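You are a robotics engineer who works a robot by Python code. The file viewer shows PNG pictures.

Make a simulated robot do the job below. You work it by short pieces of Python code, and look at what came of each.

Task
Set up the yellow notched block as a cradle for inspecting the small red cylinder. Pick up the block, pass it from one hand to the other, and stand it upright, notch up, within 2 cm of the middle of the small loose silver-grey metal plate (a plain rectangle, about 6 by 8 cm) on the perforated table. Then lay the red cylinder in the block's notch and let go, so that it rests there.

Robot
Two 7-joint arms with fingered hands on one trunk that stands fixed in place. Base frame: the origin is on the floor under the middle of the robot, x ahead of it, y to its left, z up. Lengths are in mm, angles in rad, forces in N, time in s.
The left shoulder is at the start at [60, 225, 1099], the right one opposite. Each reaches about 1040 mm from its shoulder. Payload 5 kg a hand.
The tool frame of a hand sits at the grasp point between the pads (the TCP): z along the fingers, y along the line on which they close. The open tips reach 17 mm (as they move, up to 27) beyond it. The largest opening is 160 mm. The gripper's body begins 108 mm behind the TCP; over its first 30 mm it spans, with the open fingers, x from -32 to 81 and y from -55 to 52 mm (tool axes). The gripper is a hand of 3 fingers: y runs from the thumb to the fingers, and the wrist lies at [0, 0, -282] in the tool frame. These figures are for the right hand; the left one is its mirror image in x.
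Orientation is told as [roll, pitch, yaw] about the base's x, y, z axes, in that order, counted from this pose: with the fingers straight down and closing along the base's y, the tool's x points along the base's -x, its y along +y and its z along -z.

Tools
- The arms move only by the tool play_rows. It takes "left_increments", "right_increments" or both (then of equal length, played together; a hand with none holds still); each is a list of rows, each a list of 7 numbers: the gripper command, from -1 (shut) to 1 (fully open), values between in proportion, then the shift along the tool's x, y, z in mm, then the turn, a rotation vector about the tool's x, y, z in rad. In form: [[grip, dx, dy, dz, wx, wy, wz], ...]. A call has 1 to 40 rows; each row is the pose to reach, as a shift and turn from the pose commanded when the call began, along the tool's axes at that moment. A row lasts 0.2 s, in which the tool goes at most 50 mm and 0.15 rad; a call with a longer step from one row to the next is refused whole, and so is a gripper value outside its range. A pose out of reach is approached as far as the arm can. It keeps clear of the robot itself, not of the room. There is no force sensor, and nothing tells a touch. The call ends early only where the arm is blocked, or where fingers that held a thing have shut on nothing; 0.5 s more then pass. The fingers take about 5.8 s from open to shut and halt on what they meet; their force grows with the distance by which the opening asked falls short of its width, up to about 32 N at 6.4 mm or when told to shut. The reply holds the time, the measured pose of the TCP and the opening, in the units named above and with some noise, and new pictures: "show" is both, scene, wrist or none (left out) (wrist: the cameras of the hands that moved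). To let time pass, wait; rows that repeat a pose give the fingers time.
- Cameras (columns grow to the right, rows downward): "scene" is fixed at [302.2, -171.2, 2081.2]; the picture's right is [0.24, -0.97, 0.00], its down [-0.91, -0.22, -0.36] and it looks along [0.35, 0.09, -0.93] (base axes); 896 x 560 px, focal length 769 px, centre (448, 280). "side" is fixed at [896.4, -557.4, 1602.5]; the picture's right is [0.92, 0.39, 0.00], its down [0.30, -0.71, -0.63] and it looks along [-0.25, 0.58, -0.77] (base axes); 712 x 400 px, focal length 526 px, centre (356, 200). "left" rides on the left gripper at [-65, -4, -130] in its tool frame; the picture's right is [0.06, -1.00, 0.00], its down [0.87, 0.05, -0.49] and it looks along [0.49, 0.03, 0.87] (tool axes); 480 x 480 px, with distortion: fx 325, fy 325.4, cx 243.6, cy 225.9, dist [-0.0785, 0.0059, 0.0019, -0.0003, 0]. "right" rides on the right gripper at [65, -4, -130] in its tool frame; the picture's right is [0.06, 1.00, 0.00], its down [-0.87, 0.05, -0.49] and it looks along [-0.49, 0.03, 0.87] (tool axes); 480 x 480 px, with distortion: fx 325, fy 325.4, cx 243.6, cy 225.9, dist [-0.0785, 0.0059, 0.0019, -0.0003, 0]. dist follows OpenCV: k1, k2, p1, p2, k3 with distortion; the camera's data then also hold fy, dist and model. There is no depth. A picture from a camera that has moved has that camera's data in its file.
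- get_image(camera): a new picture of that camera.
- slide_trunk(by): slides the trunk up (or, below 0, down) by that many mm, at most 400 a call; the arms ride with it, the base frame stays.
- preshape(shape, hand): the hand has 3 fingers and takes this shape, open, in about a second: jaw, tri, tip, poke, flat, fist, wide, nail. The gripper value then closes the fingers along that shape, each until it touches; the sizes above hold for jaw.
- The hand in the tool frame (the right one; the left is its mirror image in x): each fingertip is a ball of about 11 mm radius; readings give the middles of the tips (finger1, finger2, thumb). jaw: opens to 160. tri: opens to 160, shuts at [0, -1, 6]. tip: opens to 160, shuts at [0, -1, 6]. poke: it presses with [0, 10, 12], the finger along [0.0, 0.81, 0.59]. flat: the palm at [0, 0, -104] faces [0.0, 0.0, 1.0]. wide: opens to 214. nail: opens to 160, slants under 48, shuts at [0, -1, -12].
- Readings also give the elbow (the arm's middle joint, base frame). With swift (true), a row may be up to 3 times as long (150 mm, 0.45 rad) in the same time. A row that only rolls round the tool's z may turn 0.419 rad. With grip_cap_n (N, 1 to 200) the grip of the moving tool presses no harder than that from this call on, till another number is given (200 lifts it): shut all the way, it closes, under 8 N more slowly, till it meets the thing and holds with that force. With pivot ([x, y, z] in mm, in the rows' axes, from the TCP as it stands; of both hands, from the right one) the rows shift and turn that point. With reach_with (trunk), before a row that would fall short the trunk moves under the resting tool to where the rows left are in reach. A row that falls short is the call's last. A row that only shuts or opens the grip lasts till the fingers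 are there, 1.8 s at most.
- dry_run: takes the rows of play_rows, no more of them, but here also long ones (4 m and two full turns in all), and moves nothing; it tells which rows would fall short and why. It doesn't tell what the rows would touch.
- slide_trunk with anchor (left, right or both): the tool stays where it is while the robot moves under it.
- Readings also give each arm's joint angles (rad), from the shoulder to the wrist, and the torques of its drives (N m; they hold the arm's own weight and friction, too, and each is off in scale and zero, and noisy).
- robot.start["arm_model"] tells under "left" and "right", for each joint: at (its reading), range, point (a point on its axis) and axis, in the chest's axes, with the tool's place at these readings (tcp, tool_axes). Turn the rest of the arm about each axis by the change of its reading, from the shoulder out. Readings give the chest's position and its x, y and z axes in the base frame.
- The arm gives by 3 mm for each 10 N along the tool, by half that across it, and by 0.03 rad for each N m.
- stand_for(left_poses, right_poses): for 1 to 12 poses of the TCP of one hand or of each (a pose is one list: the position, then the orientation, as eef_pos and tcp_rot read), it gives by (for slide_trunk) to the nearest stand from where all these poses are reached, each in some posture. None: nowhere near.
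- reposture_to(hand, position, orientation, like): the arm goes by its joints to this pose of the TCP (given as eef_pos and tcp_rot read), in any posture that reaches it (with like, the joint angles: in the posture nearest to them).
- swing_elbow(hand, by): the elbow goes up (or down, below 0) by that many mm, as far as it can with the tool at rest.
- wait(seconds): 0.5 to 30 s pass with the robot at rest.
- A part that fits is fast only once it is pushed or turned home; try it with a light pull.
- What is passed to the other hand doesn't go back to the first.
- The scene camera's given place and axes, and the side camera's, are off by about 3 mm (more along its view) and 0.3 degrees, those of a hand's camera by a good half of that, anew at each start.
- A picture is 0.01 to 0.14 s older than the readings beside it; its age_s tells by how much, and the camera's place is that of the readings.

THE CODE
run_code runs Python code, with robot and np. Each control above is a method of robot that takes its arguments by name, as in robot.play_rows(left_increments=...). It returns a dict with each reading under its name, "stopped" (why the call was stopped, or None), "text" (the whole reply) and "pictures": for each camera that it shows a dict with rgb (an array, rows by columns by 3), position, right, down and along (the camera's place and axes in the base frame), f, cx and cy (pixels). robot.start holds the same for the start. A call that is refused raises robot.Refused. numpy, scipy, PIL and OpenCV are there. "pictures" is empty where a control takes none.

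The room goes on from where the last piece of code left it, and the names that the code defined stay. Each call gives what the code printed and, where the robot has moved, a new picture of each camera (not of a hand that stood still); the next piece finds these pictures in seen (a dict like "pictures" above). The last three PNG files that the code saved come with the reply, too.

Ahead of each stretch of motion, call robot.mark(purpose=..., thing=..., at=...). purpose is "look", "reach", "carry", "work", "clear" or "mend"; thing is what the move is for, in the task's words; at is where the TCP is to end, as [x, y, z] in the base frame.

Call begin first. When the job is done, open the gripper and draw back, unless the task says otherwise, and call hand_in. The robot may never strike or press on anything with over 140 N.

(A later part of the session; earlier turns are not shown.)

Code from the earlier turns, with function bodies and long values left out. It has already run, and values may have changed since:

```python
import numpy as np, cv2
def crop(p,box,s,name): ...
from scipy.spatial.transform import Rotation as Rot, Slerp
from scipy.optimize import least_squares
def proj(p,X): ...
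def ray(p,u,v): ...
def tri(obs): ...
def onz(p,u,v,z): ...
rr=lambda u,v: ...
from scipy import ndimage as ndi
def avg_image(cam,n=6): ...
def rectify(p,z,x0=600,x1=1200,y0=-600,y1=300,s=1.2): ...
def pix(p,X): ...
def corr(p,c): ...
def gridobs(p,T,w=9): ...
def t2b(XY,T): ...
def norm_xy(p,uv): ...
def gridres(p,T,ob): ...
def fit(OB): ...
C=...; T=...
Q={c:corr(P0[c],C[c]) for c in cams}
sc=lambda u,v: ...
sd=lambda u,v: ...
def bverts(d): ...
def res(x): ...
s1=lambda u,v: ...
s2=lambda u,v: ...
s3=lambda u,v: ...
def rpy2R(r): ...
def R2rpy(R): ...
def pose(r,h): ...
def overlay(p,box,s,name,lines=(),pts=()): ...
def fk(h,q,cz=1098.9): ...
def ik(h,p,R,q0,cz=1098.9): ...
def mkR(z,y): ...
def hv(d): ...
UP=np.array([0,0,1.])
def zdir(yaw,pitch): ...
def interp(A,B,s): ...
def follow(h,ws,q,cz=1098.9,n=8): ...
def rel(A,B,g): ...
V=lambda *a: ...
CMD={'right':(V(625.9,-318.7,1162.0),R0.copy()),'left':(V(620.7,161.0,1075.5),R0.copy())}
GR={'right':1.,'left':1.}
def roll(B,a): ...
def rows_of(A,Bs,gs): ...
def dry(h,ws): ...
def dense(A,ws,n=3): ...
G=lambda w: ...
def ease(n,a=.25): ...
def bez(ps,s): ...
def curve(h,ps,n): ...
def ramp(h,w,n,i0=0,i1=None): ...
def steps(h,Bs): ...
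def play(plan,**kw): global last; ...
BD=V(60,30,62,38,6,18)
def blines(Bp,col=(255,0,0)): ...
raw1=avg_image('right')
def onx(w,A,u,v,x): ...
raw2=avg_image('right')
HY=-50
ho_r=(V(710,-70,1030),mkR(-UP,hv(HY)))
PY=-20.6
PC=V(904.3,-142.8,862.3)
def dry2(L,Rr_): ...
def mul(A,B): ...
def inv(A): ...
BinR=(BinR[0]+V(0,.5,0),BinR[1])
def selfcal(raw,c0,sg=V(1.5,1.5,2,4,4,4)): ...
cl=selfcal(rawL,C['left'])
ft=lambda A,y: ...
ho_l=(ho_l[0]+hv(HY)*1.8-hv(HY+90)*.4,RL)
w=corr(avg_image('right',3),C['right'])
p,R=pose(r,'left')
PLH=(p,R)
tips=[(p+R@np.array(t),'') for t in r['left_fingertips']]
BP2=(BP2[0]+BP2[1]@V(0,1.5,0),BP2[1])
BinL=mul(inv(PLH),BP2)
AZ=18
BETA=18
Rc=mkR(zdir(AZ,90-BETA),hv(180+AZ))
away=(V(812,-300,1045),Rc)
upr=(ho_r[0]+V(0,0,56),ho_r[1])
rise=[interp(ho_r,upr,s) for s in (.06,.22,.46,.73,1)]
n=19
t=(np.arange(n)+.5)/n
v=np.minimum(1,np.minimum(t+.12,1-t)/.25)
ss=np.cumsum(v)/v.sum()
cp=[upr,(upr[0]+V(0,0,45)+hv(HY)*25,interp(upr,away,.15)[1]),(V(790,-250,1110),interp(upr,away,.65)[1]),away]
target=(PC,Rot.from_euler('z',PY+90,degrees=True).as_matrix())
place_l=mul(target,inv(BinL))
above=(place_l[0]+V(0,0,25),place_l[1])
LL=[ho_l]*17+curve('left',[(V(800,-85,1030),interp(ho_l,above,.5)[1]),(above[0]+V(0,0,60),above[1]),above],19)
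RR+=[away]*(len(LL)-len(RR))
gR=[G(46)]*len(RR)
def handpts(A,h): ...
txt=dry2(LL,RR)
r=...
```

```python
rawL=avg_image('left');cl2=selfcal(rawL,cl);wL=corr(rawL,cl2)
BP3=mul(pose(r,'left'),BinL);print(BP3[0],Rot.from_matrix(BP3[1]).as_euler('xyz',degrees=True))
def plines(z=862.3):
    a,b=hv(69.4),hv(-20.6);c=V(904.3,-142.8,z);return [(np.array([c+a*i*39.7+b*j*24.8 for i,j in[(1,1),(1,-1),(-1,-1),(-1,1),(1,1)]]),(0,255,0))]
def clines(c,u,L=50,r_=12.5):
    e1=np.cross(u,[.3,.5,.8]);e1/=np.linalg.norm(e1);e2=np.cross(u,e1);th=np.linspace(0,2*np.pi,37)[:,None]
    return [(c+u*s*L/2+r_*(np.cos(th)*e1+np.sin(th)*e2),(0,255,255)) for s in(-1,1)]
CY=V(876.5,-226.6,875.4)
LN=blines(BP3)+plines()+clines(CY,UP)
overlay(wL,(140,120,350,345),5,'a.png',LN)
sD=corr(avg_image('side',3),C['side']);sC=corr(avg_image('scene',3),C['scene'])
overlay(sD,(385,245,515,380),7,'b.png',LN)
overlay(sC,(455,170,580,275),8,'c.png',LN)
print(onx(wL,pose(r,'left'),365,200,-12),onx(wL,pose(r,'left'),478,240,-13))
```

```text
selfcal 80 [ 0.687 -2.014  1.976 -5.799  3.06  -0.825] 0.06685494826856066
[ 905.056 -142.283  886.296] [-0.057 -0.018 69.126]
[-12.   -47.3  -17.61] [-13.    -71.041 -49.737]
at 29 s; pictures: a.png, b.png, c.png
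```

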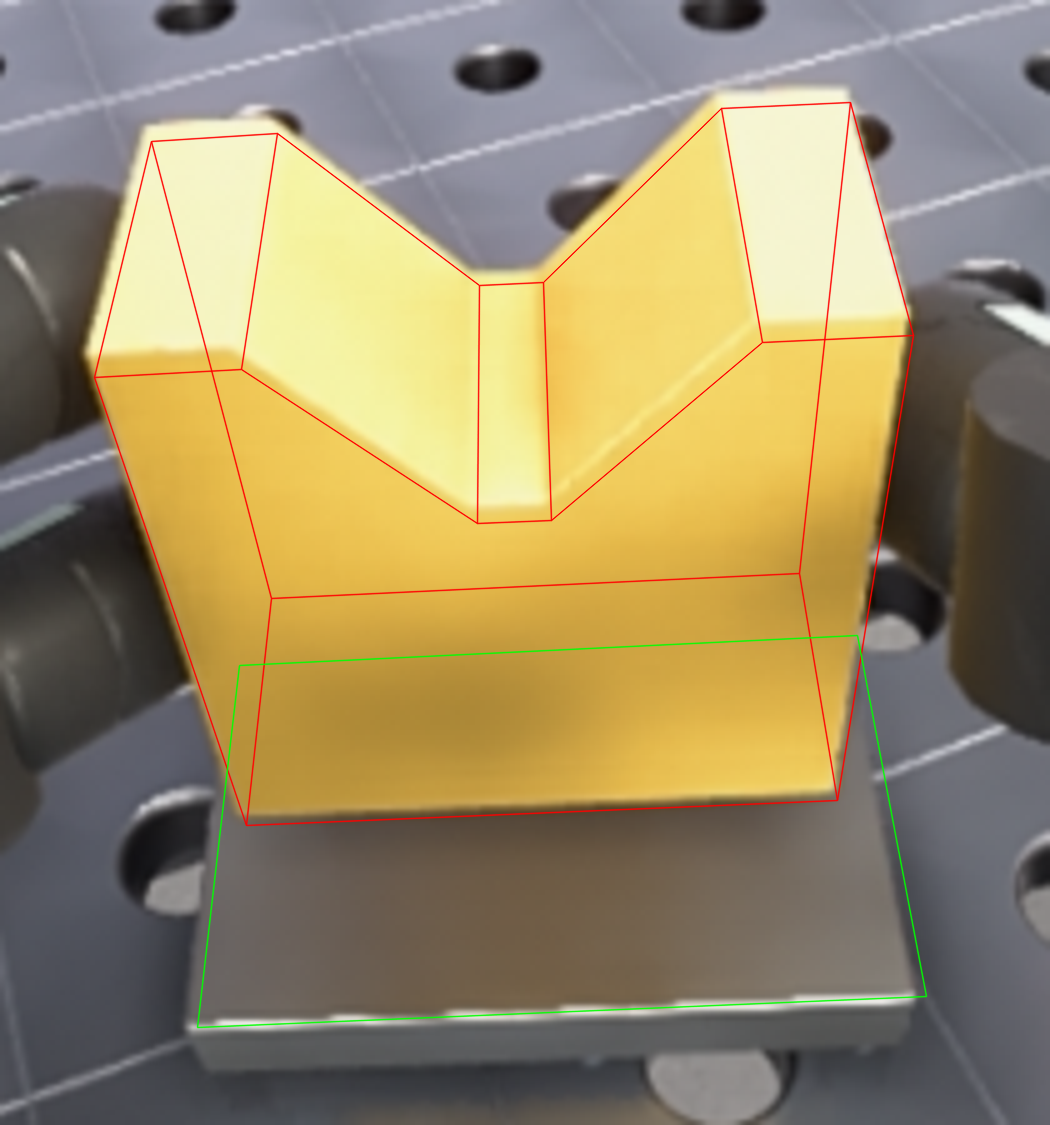

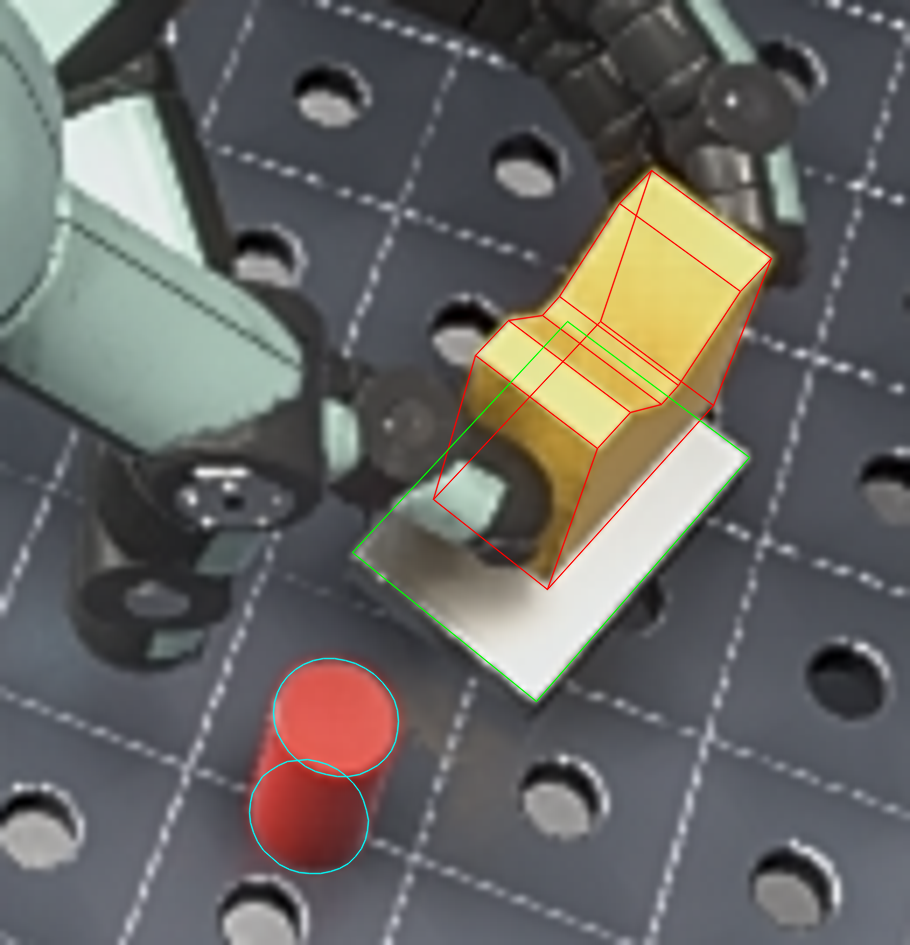

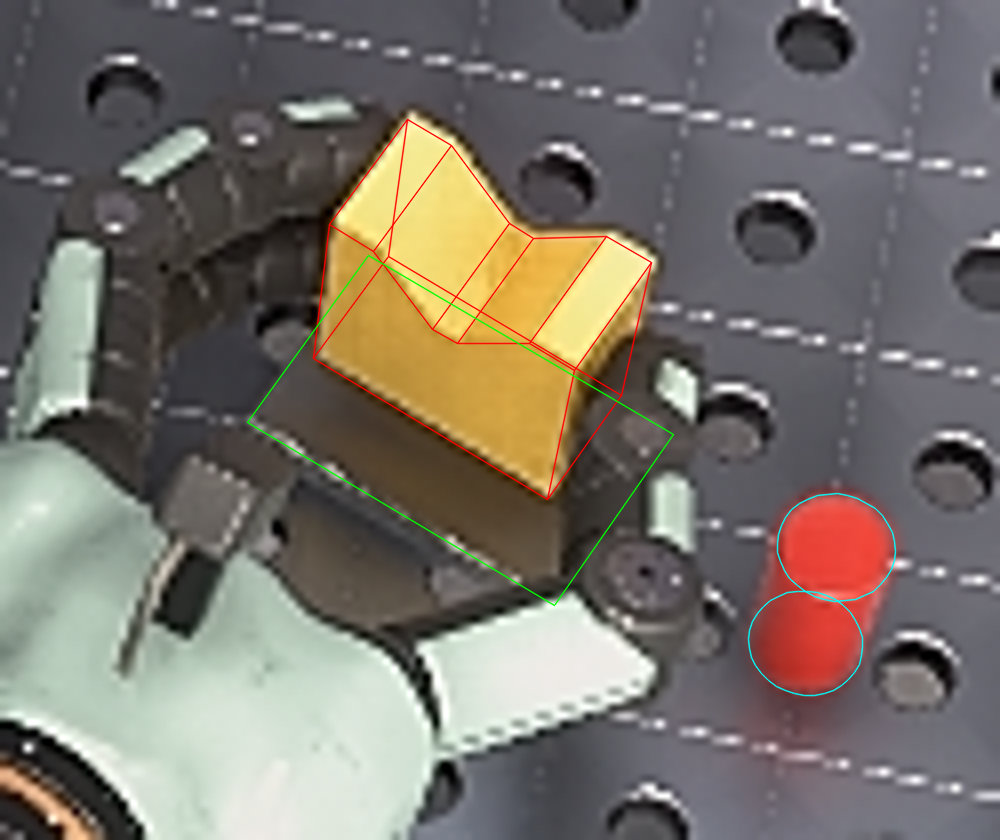

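```python
down_l=(CMD['left'][0]+V(-.5,0,-25.8),CMD['left'][1])
Bs=[interp(CMD['left'],down_l,s) for s in (.08,.26,.48,.68,.83,.93,.98,1)]
r=play({'left':(Bs,[-1.]*8)})
rawL=avg_image('left');cl3=selfcal(rawL,cl2);wL=corr(rawL,cl3)
BP4=mul(pose(r,'left'),BinL);print(BP4[0])
overlay(wL,(140,120,350,345),5,'a.png',blines(target)+plines())
overlay(corr(avg_image('side',3),C['side']),(385,245,515,380),7,'b.png',blines(target)+plines())
```

```text
stopped: None t 30.5
left [ 901.3 -141.3  898. ] err [ 0.222  0.133 -1.407] [-0.    -0.001 -0.005] gap 54.6 [[-15.3, 37.6, 4.9], [15.1, 39.4, 6.3], [0.2, -38.0, 5.0]] 
  q [-0.227, 1.309, 0.222, 1.246, 0.431, -0.684, 1.004] tq [-13.49, -32.33, 6.08, -8.09, -0.92, -1.54, 0.04] elbow [442.6, 157.0, 1194.9]
chest [-0.1, 0.4, 1098.0] {"left joints allow a turn about the tool's z of": [6.283, -3.491]}
selfcal 74 [ 1.363 -3.389  2.289 -6.644  4.451 -0.502] 0.07928378443327946
[ 904.056 -142.683  860.096]
at 31 s; pictures: scene, left, side, a.png, b.png
```

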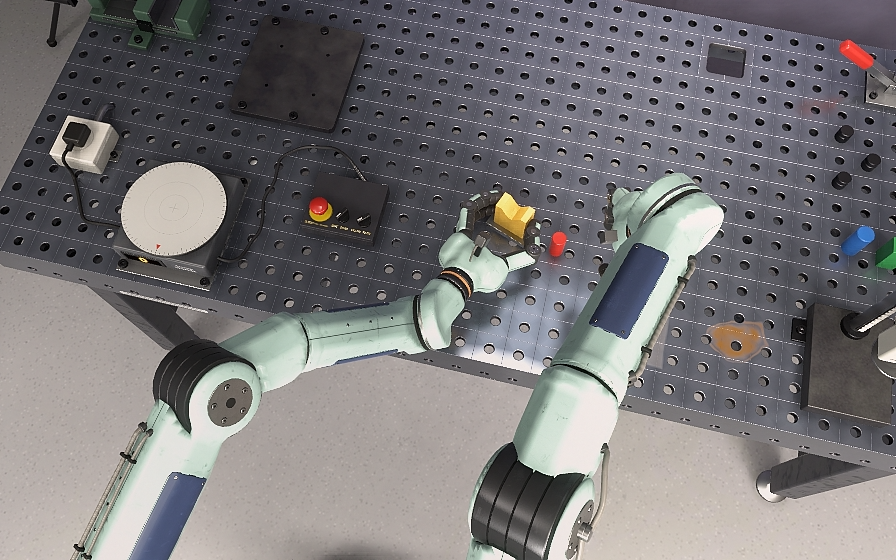

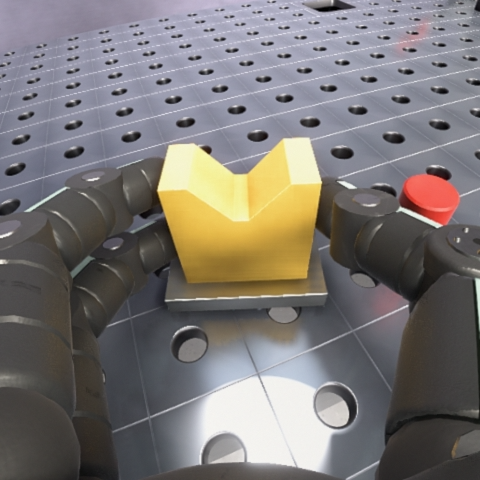

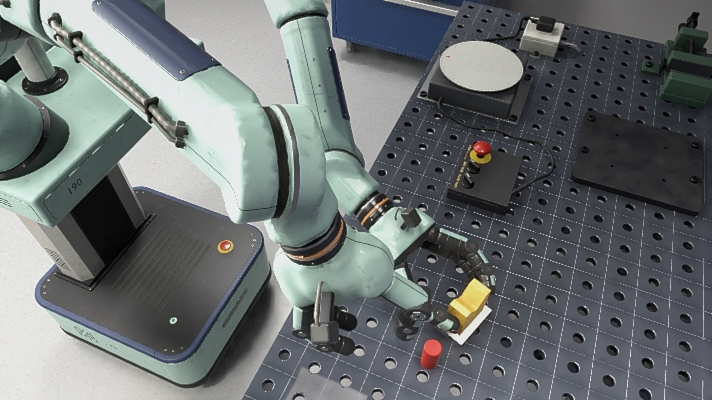

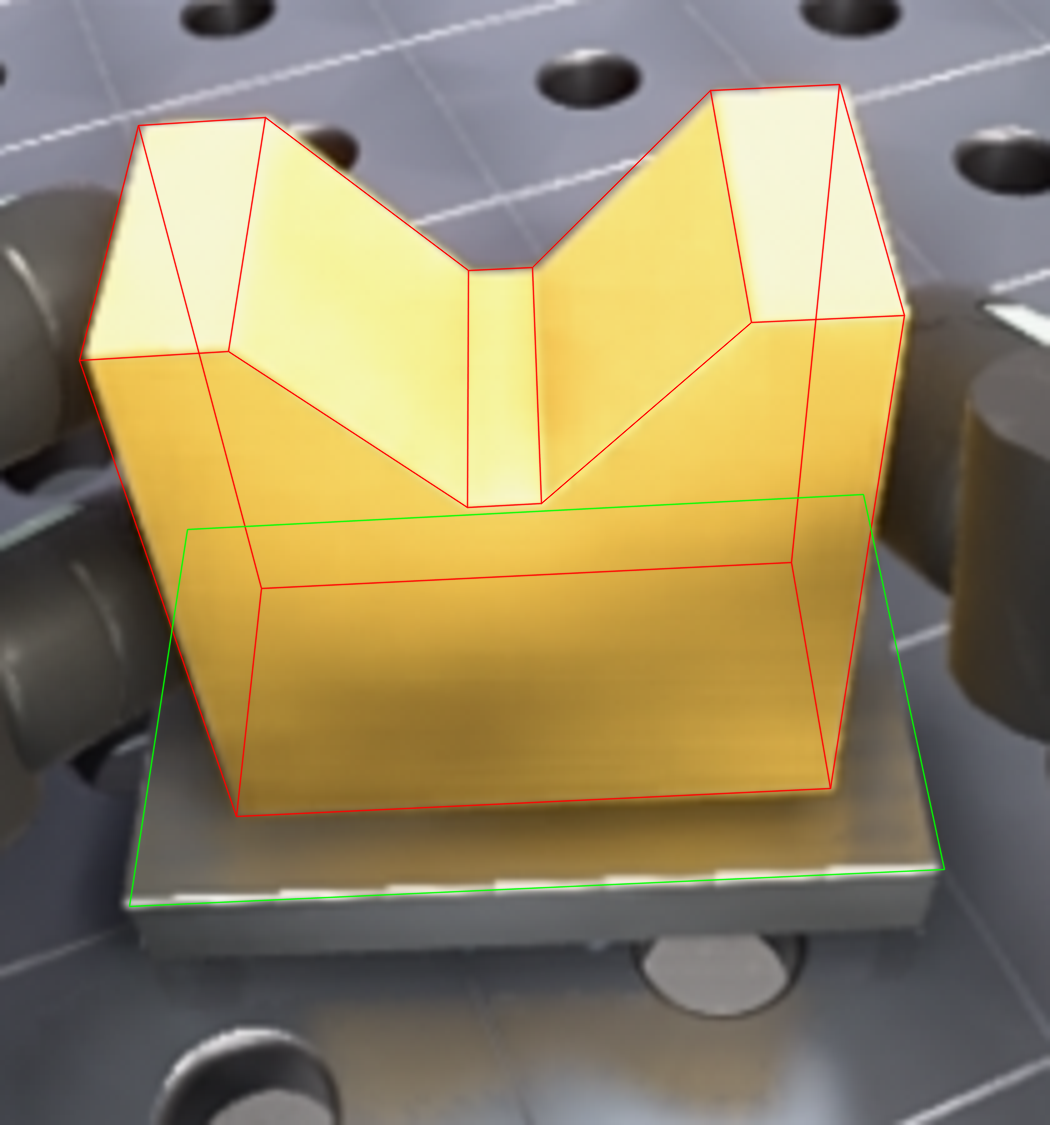

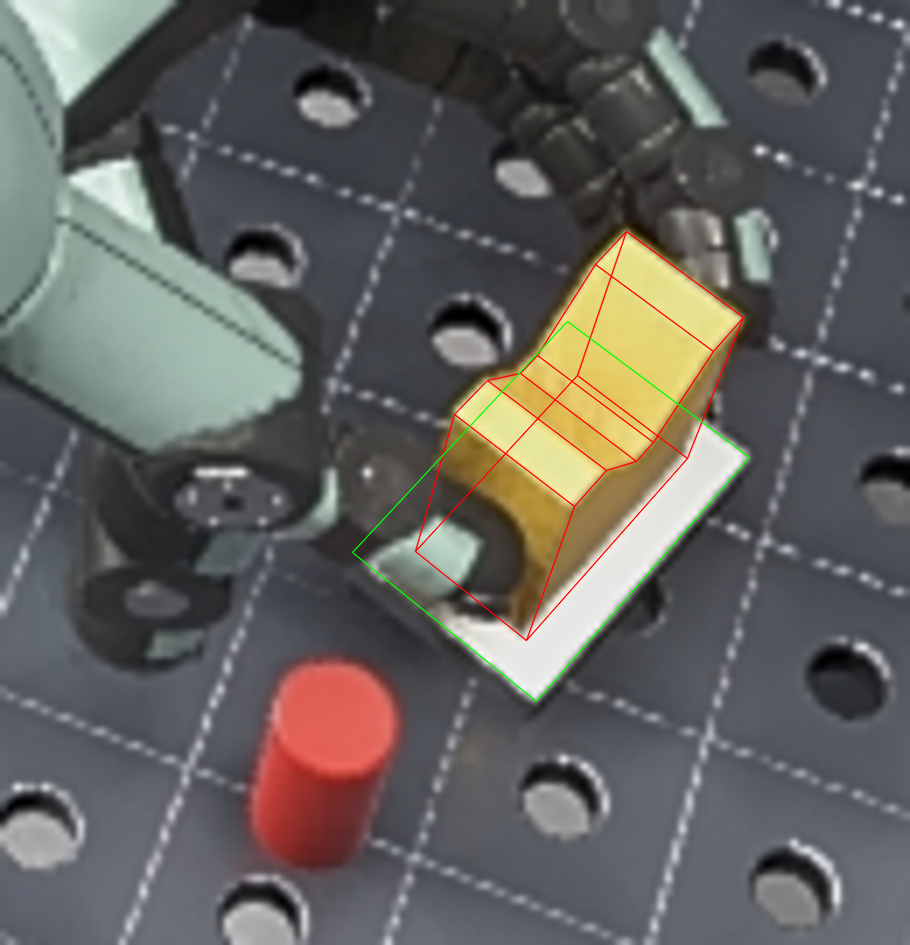

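```python
f=lambda u,v:(wL,140+u/5-.5,120+v/5-.5)
for top,bot in [((942,870),(924,928)),((124,906),(142,957))]:
    b=onz(*f(*bot),T[2]);o,d=ray(*f(*top));n=hv(PY);X=o+d*((b-o)@n)/(d@n);print(b,X)
def fitblock(obs,B):
    def res(x):
        Vv=bverts(BD)@(Rot.from_rotvec(x[3:]).as_matrix()@B[1]).T+x[:3]
        return np.concatenate([proj(p,Vv[i])[0]-[u,v] for i,(p,u,v) in obs])
    s=least_squares(res,np.r_[B[0],0,0,0]);print(s.x,abs(s.fun).max());return s.x[:3],Rot.from_rotvec(s.x[3:]).as_matrix()@B[1]
fitblock([(15,f(236,816)),(8,f(835,793)),(14,f(85,355)),(9,f(910,317)),(6,f(143,125)),(1,f(849,86)),(13,f(235,350)),(10,f(757,322)),(5,f(270,119)),(2,f(716,92)),(4,f(474,270)),(3,f(538,268))],target)
crop(wL,(390,165,470,235),12,'a.png')
wL_cyl=wL
```

```text
[ 867.285 -170.913  850.395] [ 867.218 -171.093  862.002]
[896.237 -95.662 850.395] [895.987 -96.327 861.076]
[ 903.752 -142.961  862.363    0.004    0.004   -0.005] 0.5659141881889695
at 31 s; pictures: a.png
```

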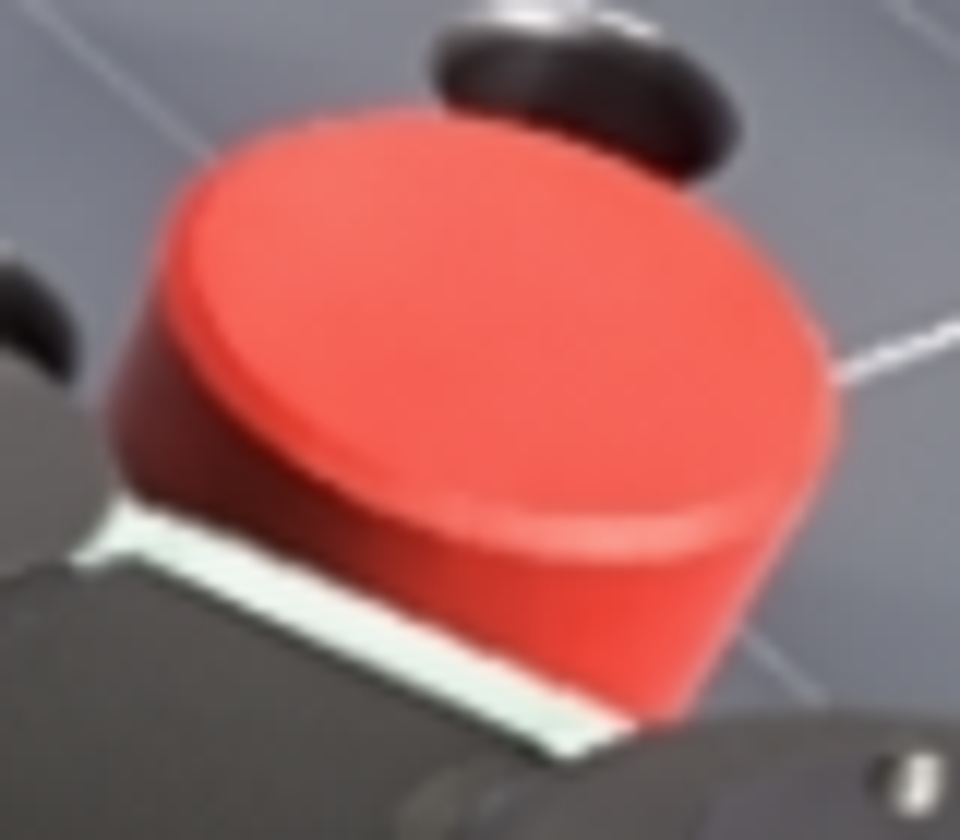

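```python
L0=CMD['left'];park=(V(745,170,1075),mkR(zdir(-25,20),hv(65)))
back=(L0[0]-L0[1][:,2]*110+V(0,0,45),L0[1])
LL=[L0]+curve('left',[(L0[0]-L0[1][:,2]*55+V(0,0,20),L0[1]),back,(V(770,-20,1050),interp(L0,park,.6)[1]),park],19)
print(steps('left',LL));print([ (target[1].T@(B[0]-target[0])).round() for B in LL[:8]])
txt=dry('left',LL);print(txt)
cgrip=(V(876.5,-226.6,900.3),Rc);cpre=(cgrip[0]-Rc[:,2]*38,Rc)
if txt.startswith('every'):
    robot.mark(purpose='clear',thing='yellow notched block, standing on the plate',at=[float(x) for x in park[0]])
    r=play({'left':(LL,[G(78)]*6+list(np.linspace(G(78),G(110),14)))})
    RR=curve('right',[(cpre[0]-Rc[:,2]*50,Rc),cpre],12);txt=dry('right',RR+[cgrip]);print(txt,steps('right',RR))
    if r['stopped'] is None and txt.startswith('every'):
        robot.mark(purpose='reach',thing='red cylinder',at=[float(x) for x in cgrip[0]])
        r=play({'right':(RR,[GR['right']]*12)})
```

```text
(np.float64(40.82069552645146), 0.010539589441854121)
[array([ 0.,  3., 37.]), array([ 0.,  5., 38.]), array([ 0., 10., 42.]), array([ 0., 17., 47.]), array([ 0., 28., 55.]), array([ 2., 42., 66.]), array([ 4., 57., 78.]), array([ 9., 73., 91.])]
every row is in reach
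stopped: None t 36.0
left [ 744.   170.5 1075.1] err [-1.   0.5  0.1] [ 0.001  0.002 -0.001] gap 108.3 [[-15.1, 64.9, 6.8], [14.9, 65.3, 6.4], [0.3, -67.0, 5.1]] 
  q [0.508, 0.489, 0.545, 2.072, -0.265, -0.476, 1.328] tq [-9.89, -21.89, 6.58, -7.34, -0.32, -1.6, 0.09] elbow [259.8, 425.8, 1385.8]
chest [-0.2, 0.4, 1098.0] {"left joints allow a turn about the tool's z of": [6.283, -3.665]}
every row is in reach (np.float64(18.777470170416823), 5.783299909234825e-17)
stopped: None t 38.9
right [ 864.8 -230.4  937. ] err [-0.532 -0.171  0.56 ] [-0.002 -0.    -0.002] gap 46.4 [[15.0, 32.3, 6.3], [-15.2, 33.0, 5.4], [-0.2, -34.9, 4.8]] 
  q [-0.265, 1.171, -0.822, 0.747, 0.223, 1.271, 2.215] tq [-8.81, -39.3, -3.89, -8.24, 0.39, -0.15, 0.08] elbow [432.1, -203.9, 1245.6]
chest [-0.1, 0.6, 1098.0] {"right joints allow a turn about the tool's z of": [0.873, -5.585]}
at 39 s; pictures: scene, right, left, side
```

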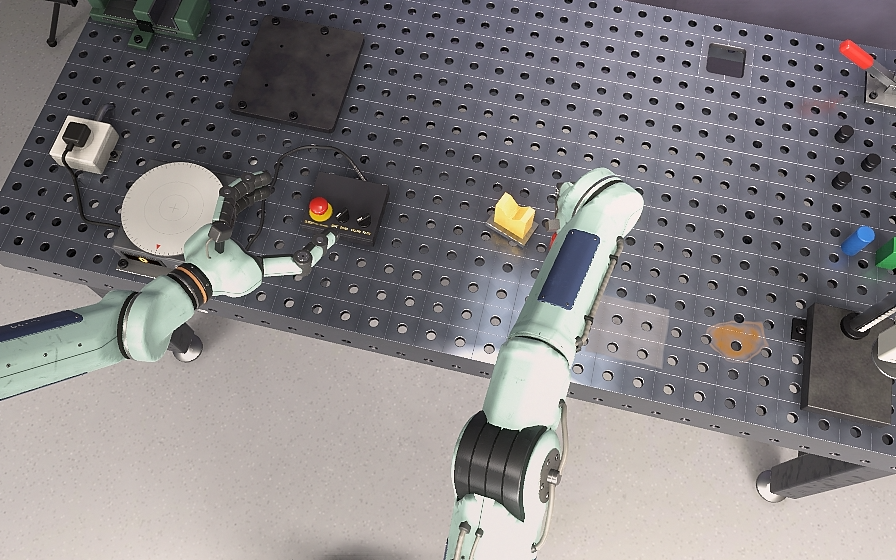

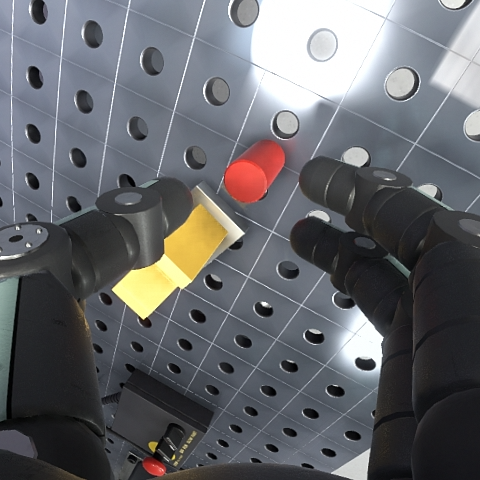

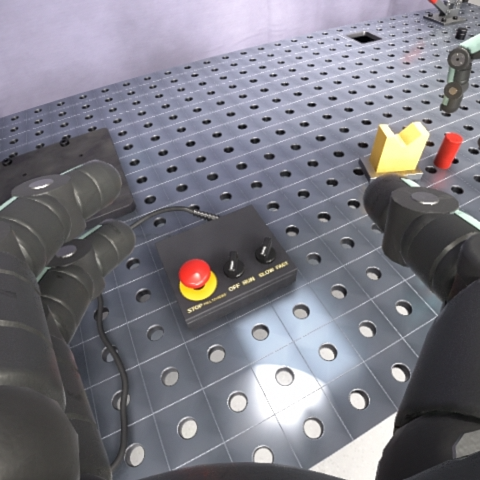

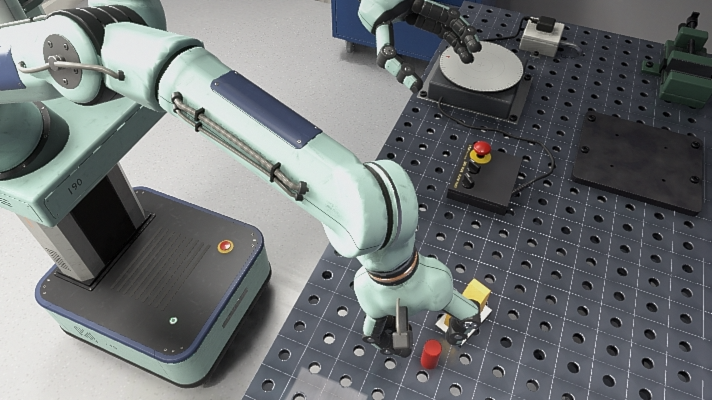

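```python
raw3=avg_image('right');cr=selfcal(raw3,C['right']);wR=corr(raw3,cr)
print('earlier');selfcal(raw1,C['right']);selfcal(raw2,C['right'])
rawL=avg_image('left');wL=corr(rawL,selfcal(rawL,cl2));sD=corr(avg_image('side',3),C['side'])
from scipy.spatial import ConvexHull
def sil(p,c,u,L,r_):
    uv=np.vstack([pix(p,l) for l,_ in clines(c,u,L,r_)]);return uv[ConvexHull(uv).vertices]
def red_edges(p,c,u,L=50,r_=12.5,w=5):
    h=sil(p,c,u,L,r_);im=p['rgb'].astype(float);red=im[...,0]-im[...,1];out=[]
    h2=np.vstack([h,h[:1]]);cum=np.r_[0,np.cumsum(np.linalg.norm(np.diff(h2,axis=0),axis=1))];ts=np.arange(-w,w+.01,.2)
    for s_ in np.linspace(0,cum[-1],90,endpoint=False):
        i=np.searchsorted(cum,s_,'right')-1;d=(h2[i+1]-h2[i])/(cum[i+1]-cum[i]);q=h2[i]+d*(s_-cum[i]);n=V(d[1],-d[0])
        pts=q+ts[:,None]*n;v=ndi.map_coordinates(red,[pts[:,1],pts[:,0]],order=1)
        a,b=v[:8].mean(),v[-8:].mean()
        if a-b<45: continue
        k=np.where(v>(a+b)/2)[0].max()
        if k<len(v)-1: out.append(pts[k]+.1*n)
    return np.array(out)
def sil_res(p,E,c,u,L,r_):
    eq=ConvexHull(sil(p,c,u,L,r_)).equations;return (E@eq[:,:2].T+eq[:,2]).max(1)
views=[wR,wL,sD,wL_cyl,Q['scene']];Es=[red_edges(p,CY,UP) for p in views]
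s=least_squares(lambda x:np.concatenate([sil_res(p,E,V(x[0],x[1],T[2]+x[2]/2),UP,x[2],x[3]) for p,E in zip(views,Es)]),[876.5,-226.6,50,12.5],loss='soft_l1',f_scale=.4);print(s.x,np.median(abs(s.fun)),[len(E) for E in Es]);CF=s.x
p,R=pose(r,'right');tips=[(p+R@np.array(t),'') for t in r['right_fingertips']]
def balls(cam,tips,r_=11): return [(clines(X,(X-cam['position'])/np.linalg.norm(X-cam['position']),0,r_)[0][0],(255,0,255)) for X,_ in tips]
CY=V(CF[0],CF[1],T[2]+CF[2]/2);LN=blines(target)+clines(CY,UP,CF[2],CF[3])
overlay(wR,(100,120,370,330),4,'a.png',LN+balls(wR,tips))
overlay(wL,(350,50,480,190),7,'b.png',LN+balls(wL,tips))
overlay(sD,(360,260,510,380),7,'c.png',LN+balls(sD,tips))
```

```text
selfcal 76 [ 0.065 -1.421  1.779 -4.02   2.456 -1.806] 0.03504716726735209
earlier
selfcal 15 [-1.006 -2.222  1.909 -5.649  3.665 -1.952] 0.07399877401445461
selfcal 9 [ 0.563 -0.052  2.37  -3.148  4.394  0.008] 0.08853420181374676
selfcal 132 [ 0.873 -3.648  3.165 -4.901  3.8    0.372] 0.040628591029901226
[ 876.56  -226.566   49.578   12.185] 0.2313858535734994 [90, 90, 90, 39, 90]
at 39 s; pictures: a.png, b.png, c.png
```

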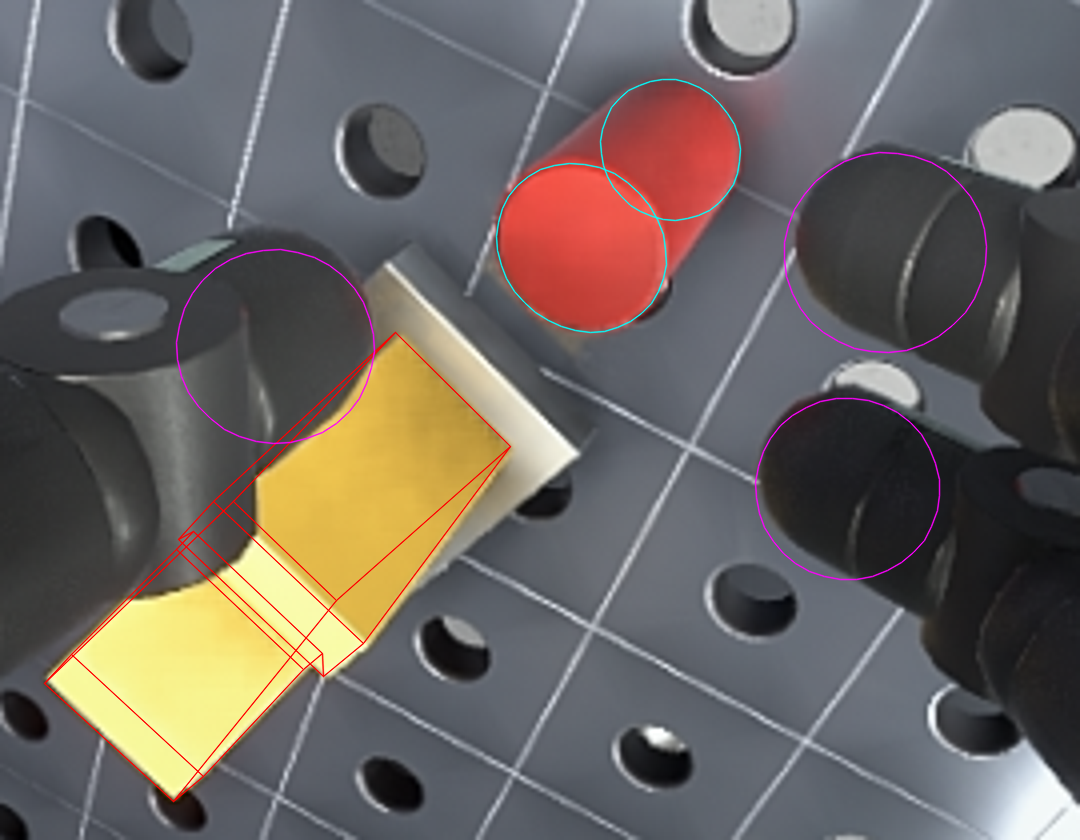

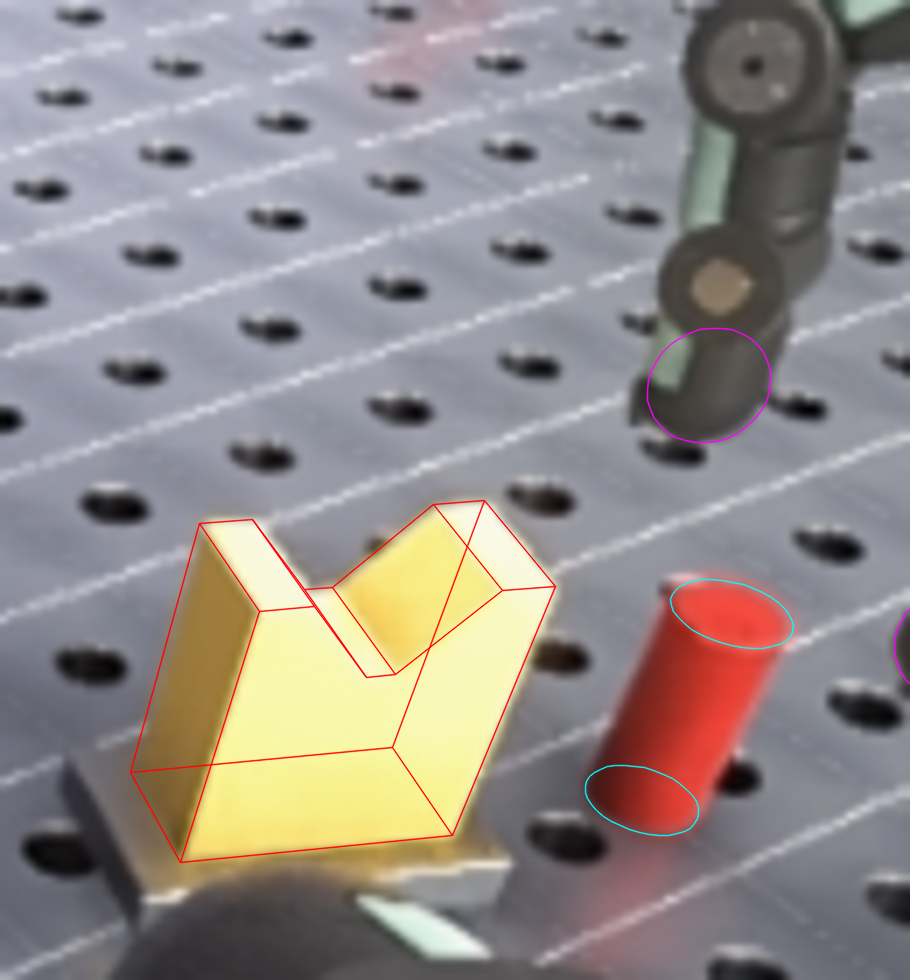

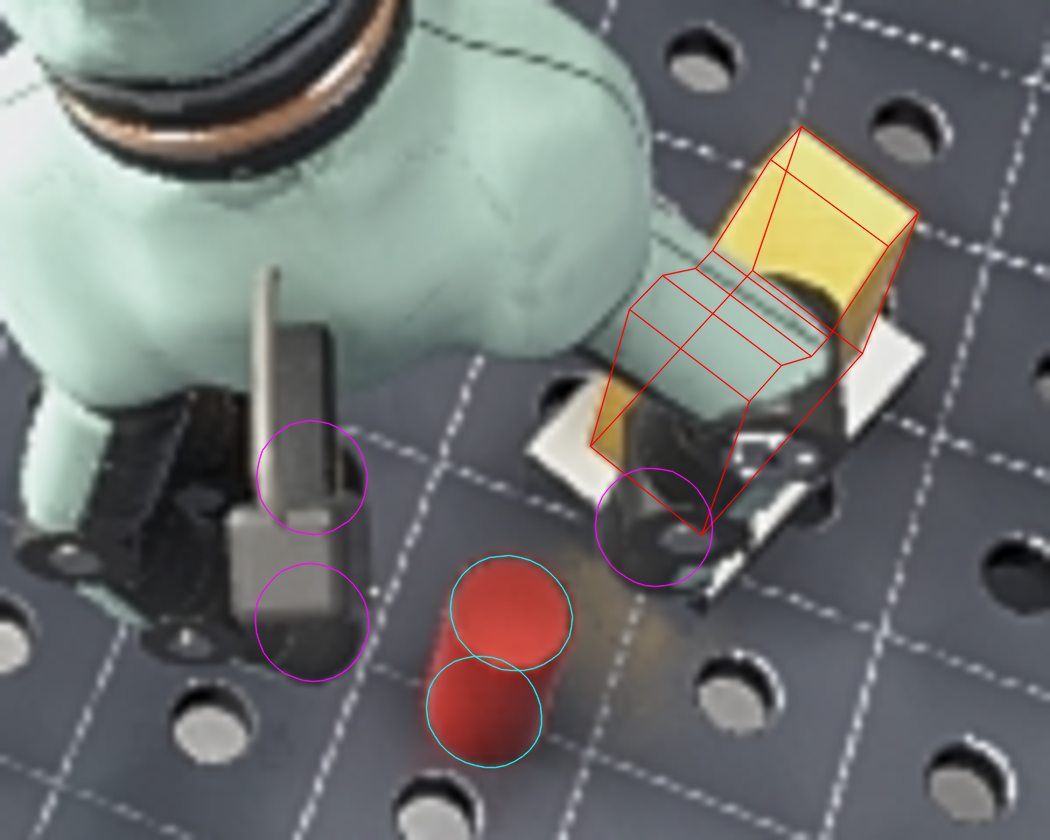

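```python
cgrip=(V(876.7,-226.2,899.5),Rc)
Bs=curve('right',[cgrip],6)
r=play({'right':(Bs+[cgrip],ramp('right',35,6)+[-1.])},grip_cap_n=12)
def look_cyl(c,u,boxes=((130,100,380,320),(350,50,480,190),(360,260,510,380))):
    global wR,wL,sD
    raw=avg_image('right');wR=corr(raw,cr);rawL=avg_image('left');wL=corr(rawL,selfcal(rawL,cl2));sD=corr(avg_image('side',3),C['side'])
    p,R=pose(last,'right');tips=[(p+R@np.array(t),'') for t in last['right_fingertips']]
    LN=blines(target)+clines(c,u,50,12.3)
    for cam,b,s_,n in zip((wR,wL,sD),boxes,(4,7,7),'abc'): overlay(cam,b,s_,n+'.png',LN+balls(cam,tips))
look_cyl(CY,UP)
```

```text
stopped: None t 42.1
right [ 877.9 -225.3  899.3] err [ 1.2  0.9 -0.2] [-0.002 -0.    -0.002] gap 16.5 [[15.2, 18.8, 6.6], [-15.3, 20.9, 7.2], [-0.3, -18.7, 3.7]] 
  q [-0.222, 1.248, -0.81, 0.665, 0.237, 1.257, 2.239] tq [-8.93, -39.19, -4.01, -8.2, 0.26, -0.06, 0.08] elbow [444.6, -205.1, 1211.2]
chest [-0.3, 0.6, 1098.0] {"right joints allow a turn about the tool's z of": [0.873, -5.585]}
selfcal 134 [ 0.848 -3.692  3.166 -4.919  3.837  0.339] 0.041214625158327835
at 42 s; pictures: scene, right, side, a.png, b.png, c.png
```

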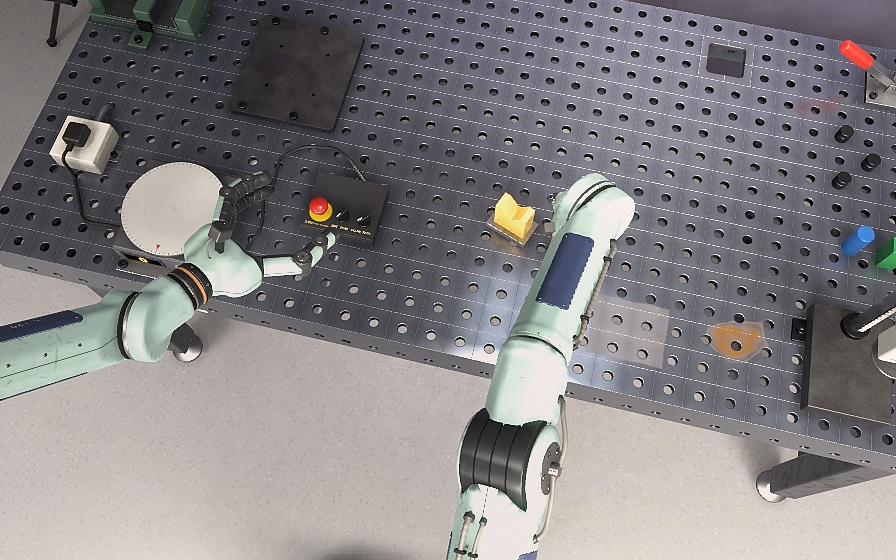

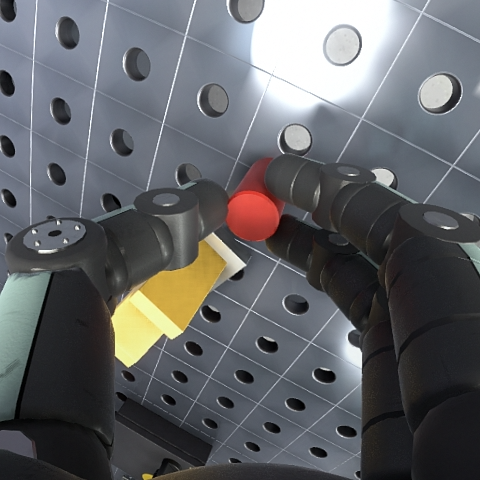

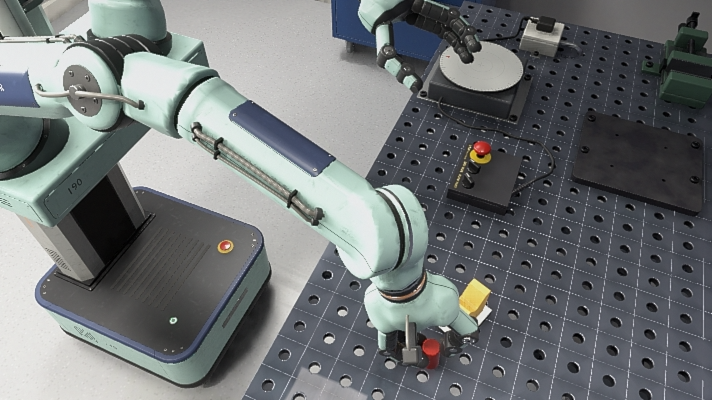

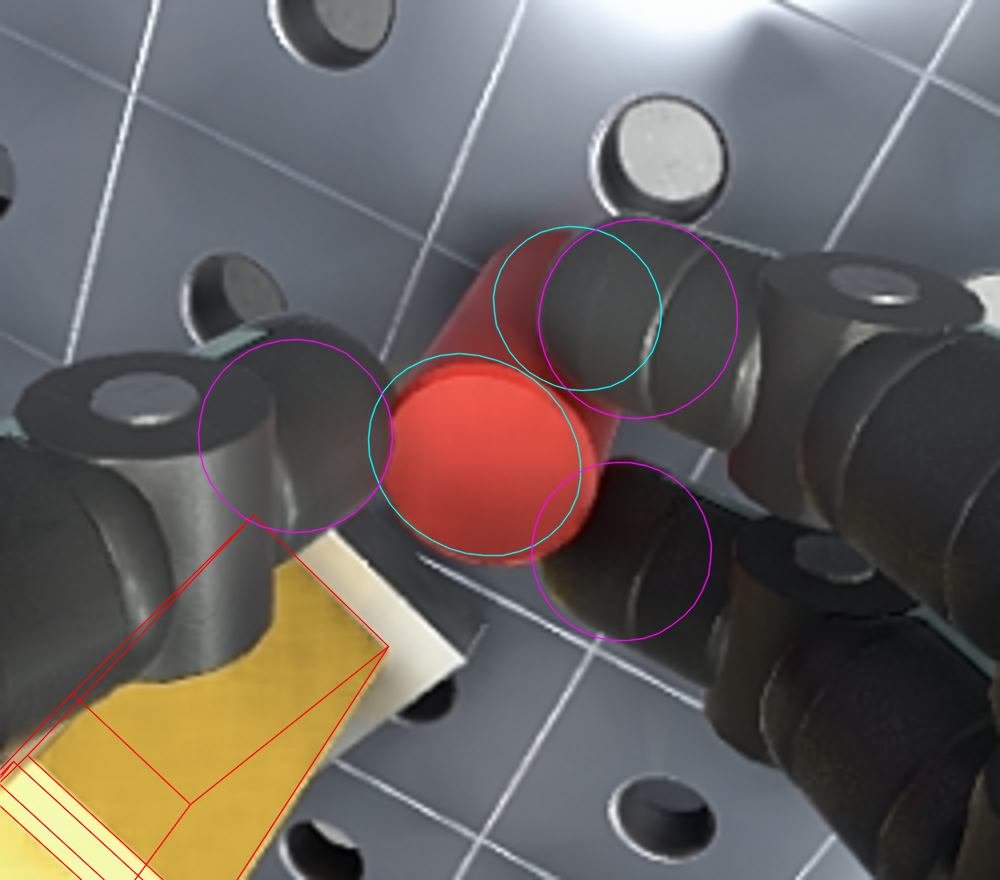

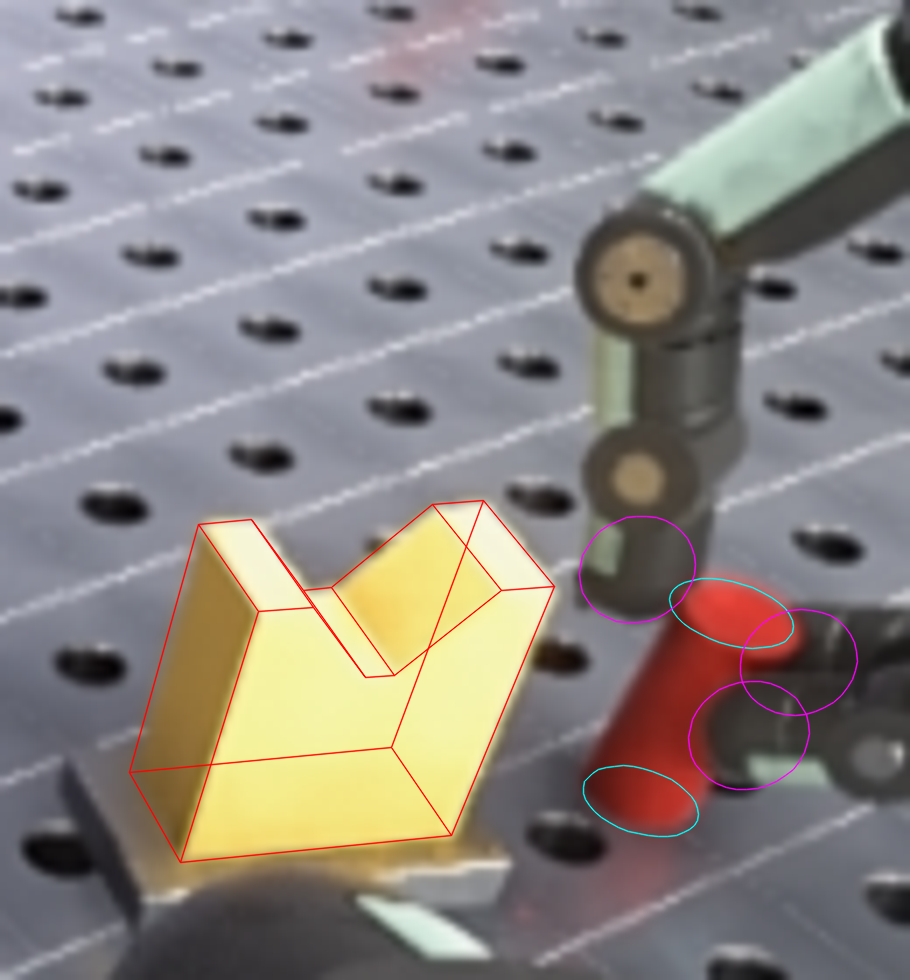

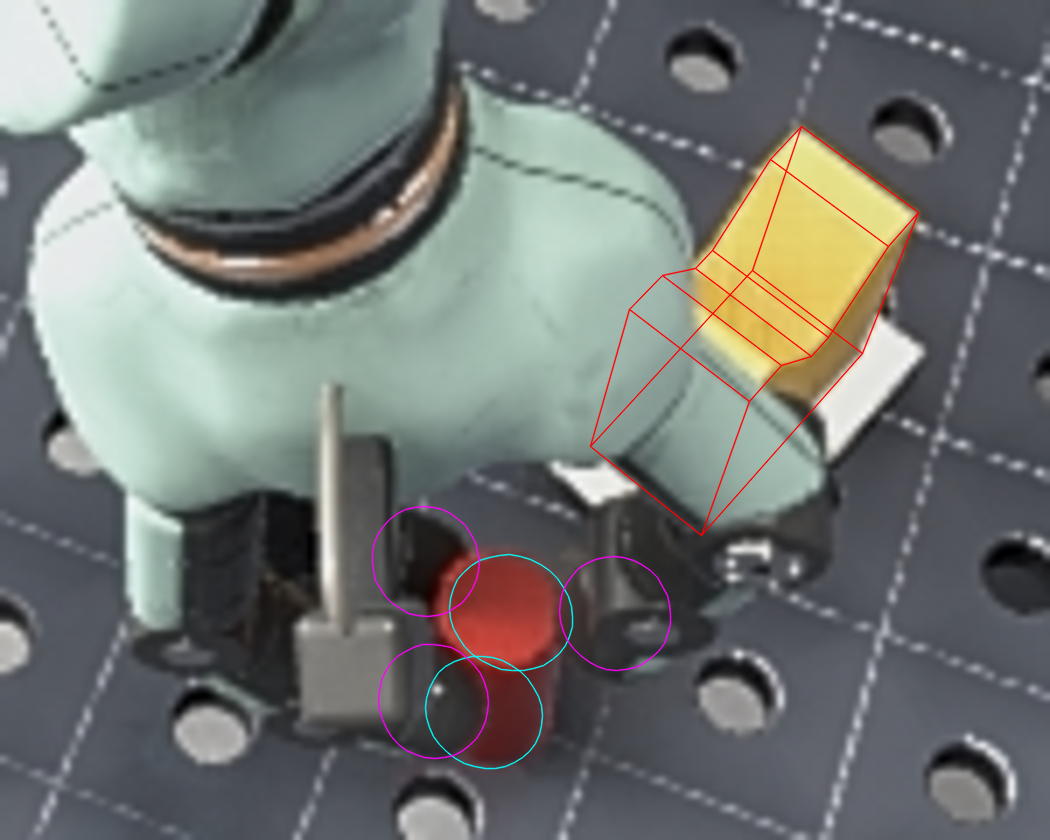

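```python
PCG=pose(last,'right');img_grip=wR['rgb'].copy()
lift=(cgrip[0]+V(-4,0,32),Rc)
robot.mark(purpose='carry',thing="red cylinder, to the block's notch",at=[878.,-133.,922.])
r=play({'right':(curve('right',[lift],5),[-1.]*5)})
Cin=mul(inv(PCG),(CY,np.eye(3)));Cn=mul(pose(r,'right'),Cin)
look_cyl(Cn[0],Cn[1][:,2])
```

```text
stopped: None t 43.6
right [ 872.9 -225.7  930. ] err [ 0.2  0.5 -1.5] [-0.002 -0.    -0.002] gap 17.0 [[15.2, 18.8, 6.6], [-15.2, 21.3, 5.2], [-0.3, -18.7, 3.7]] 
  q [-0.248, 1.203, -0.82, 0.688, 0.216, 1.293, 2.231] tq [-8.63, -40.03, -4.07, -8.29, 0.23, -0.22, 0.1] elbow [440.3, -202.6, 1232.9]
chest [-0.1, 0.5, 1098.0] {"right joints allow a turn about the tool's z of": [0.873, -5.585]}
selfcal 127 [ 0.906 -3.67   3.156 -4.959  3.655  0.381] 0.04198491387929815
at 44 s; pictures: scene, right, side, a.png, b.png, c.png
```

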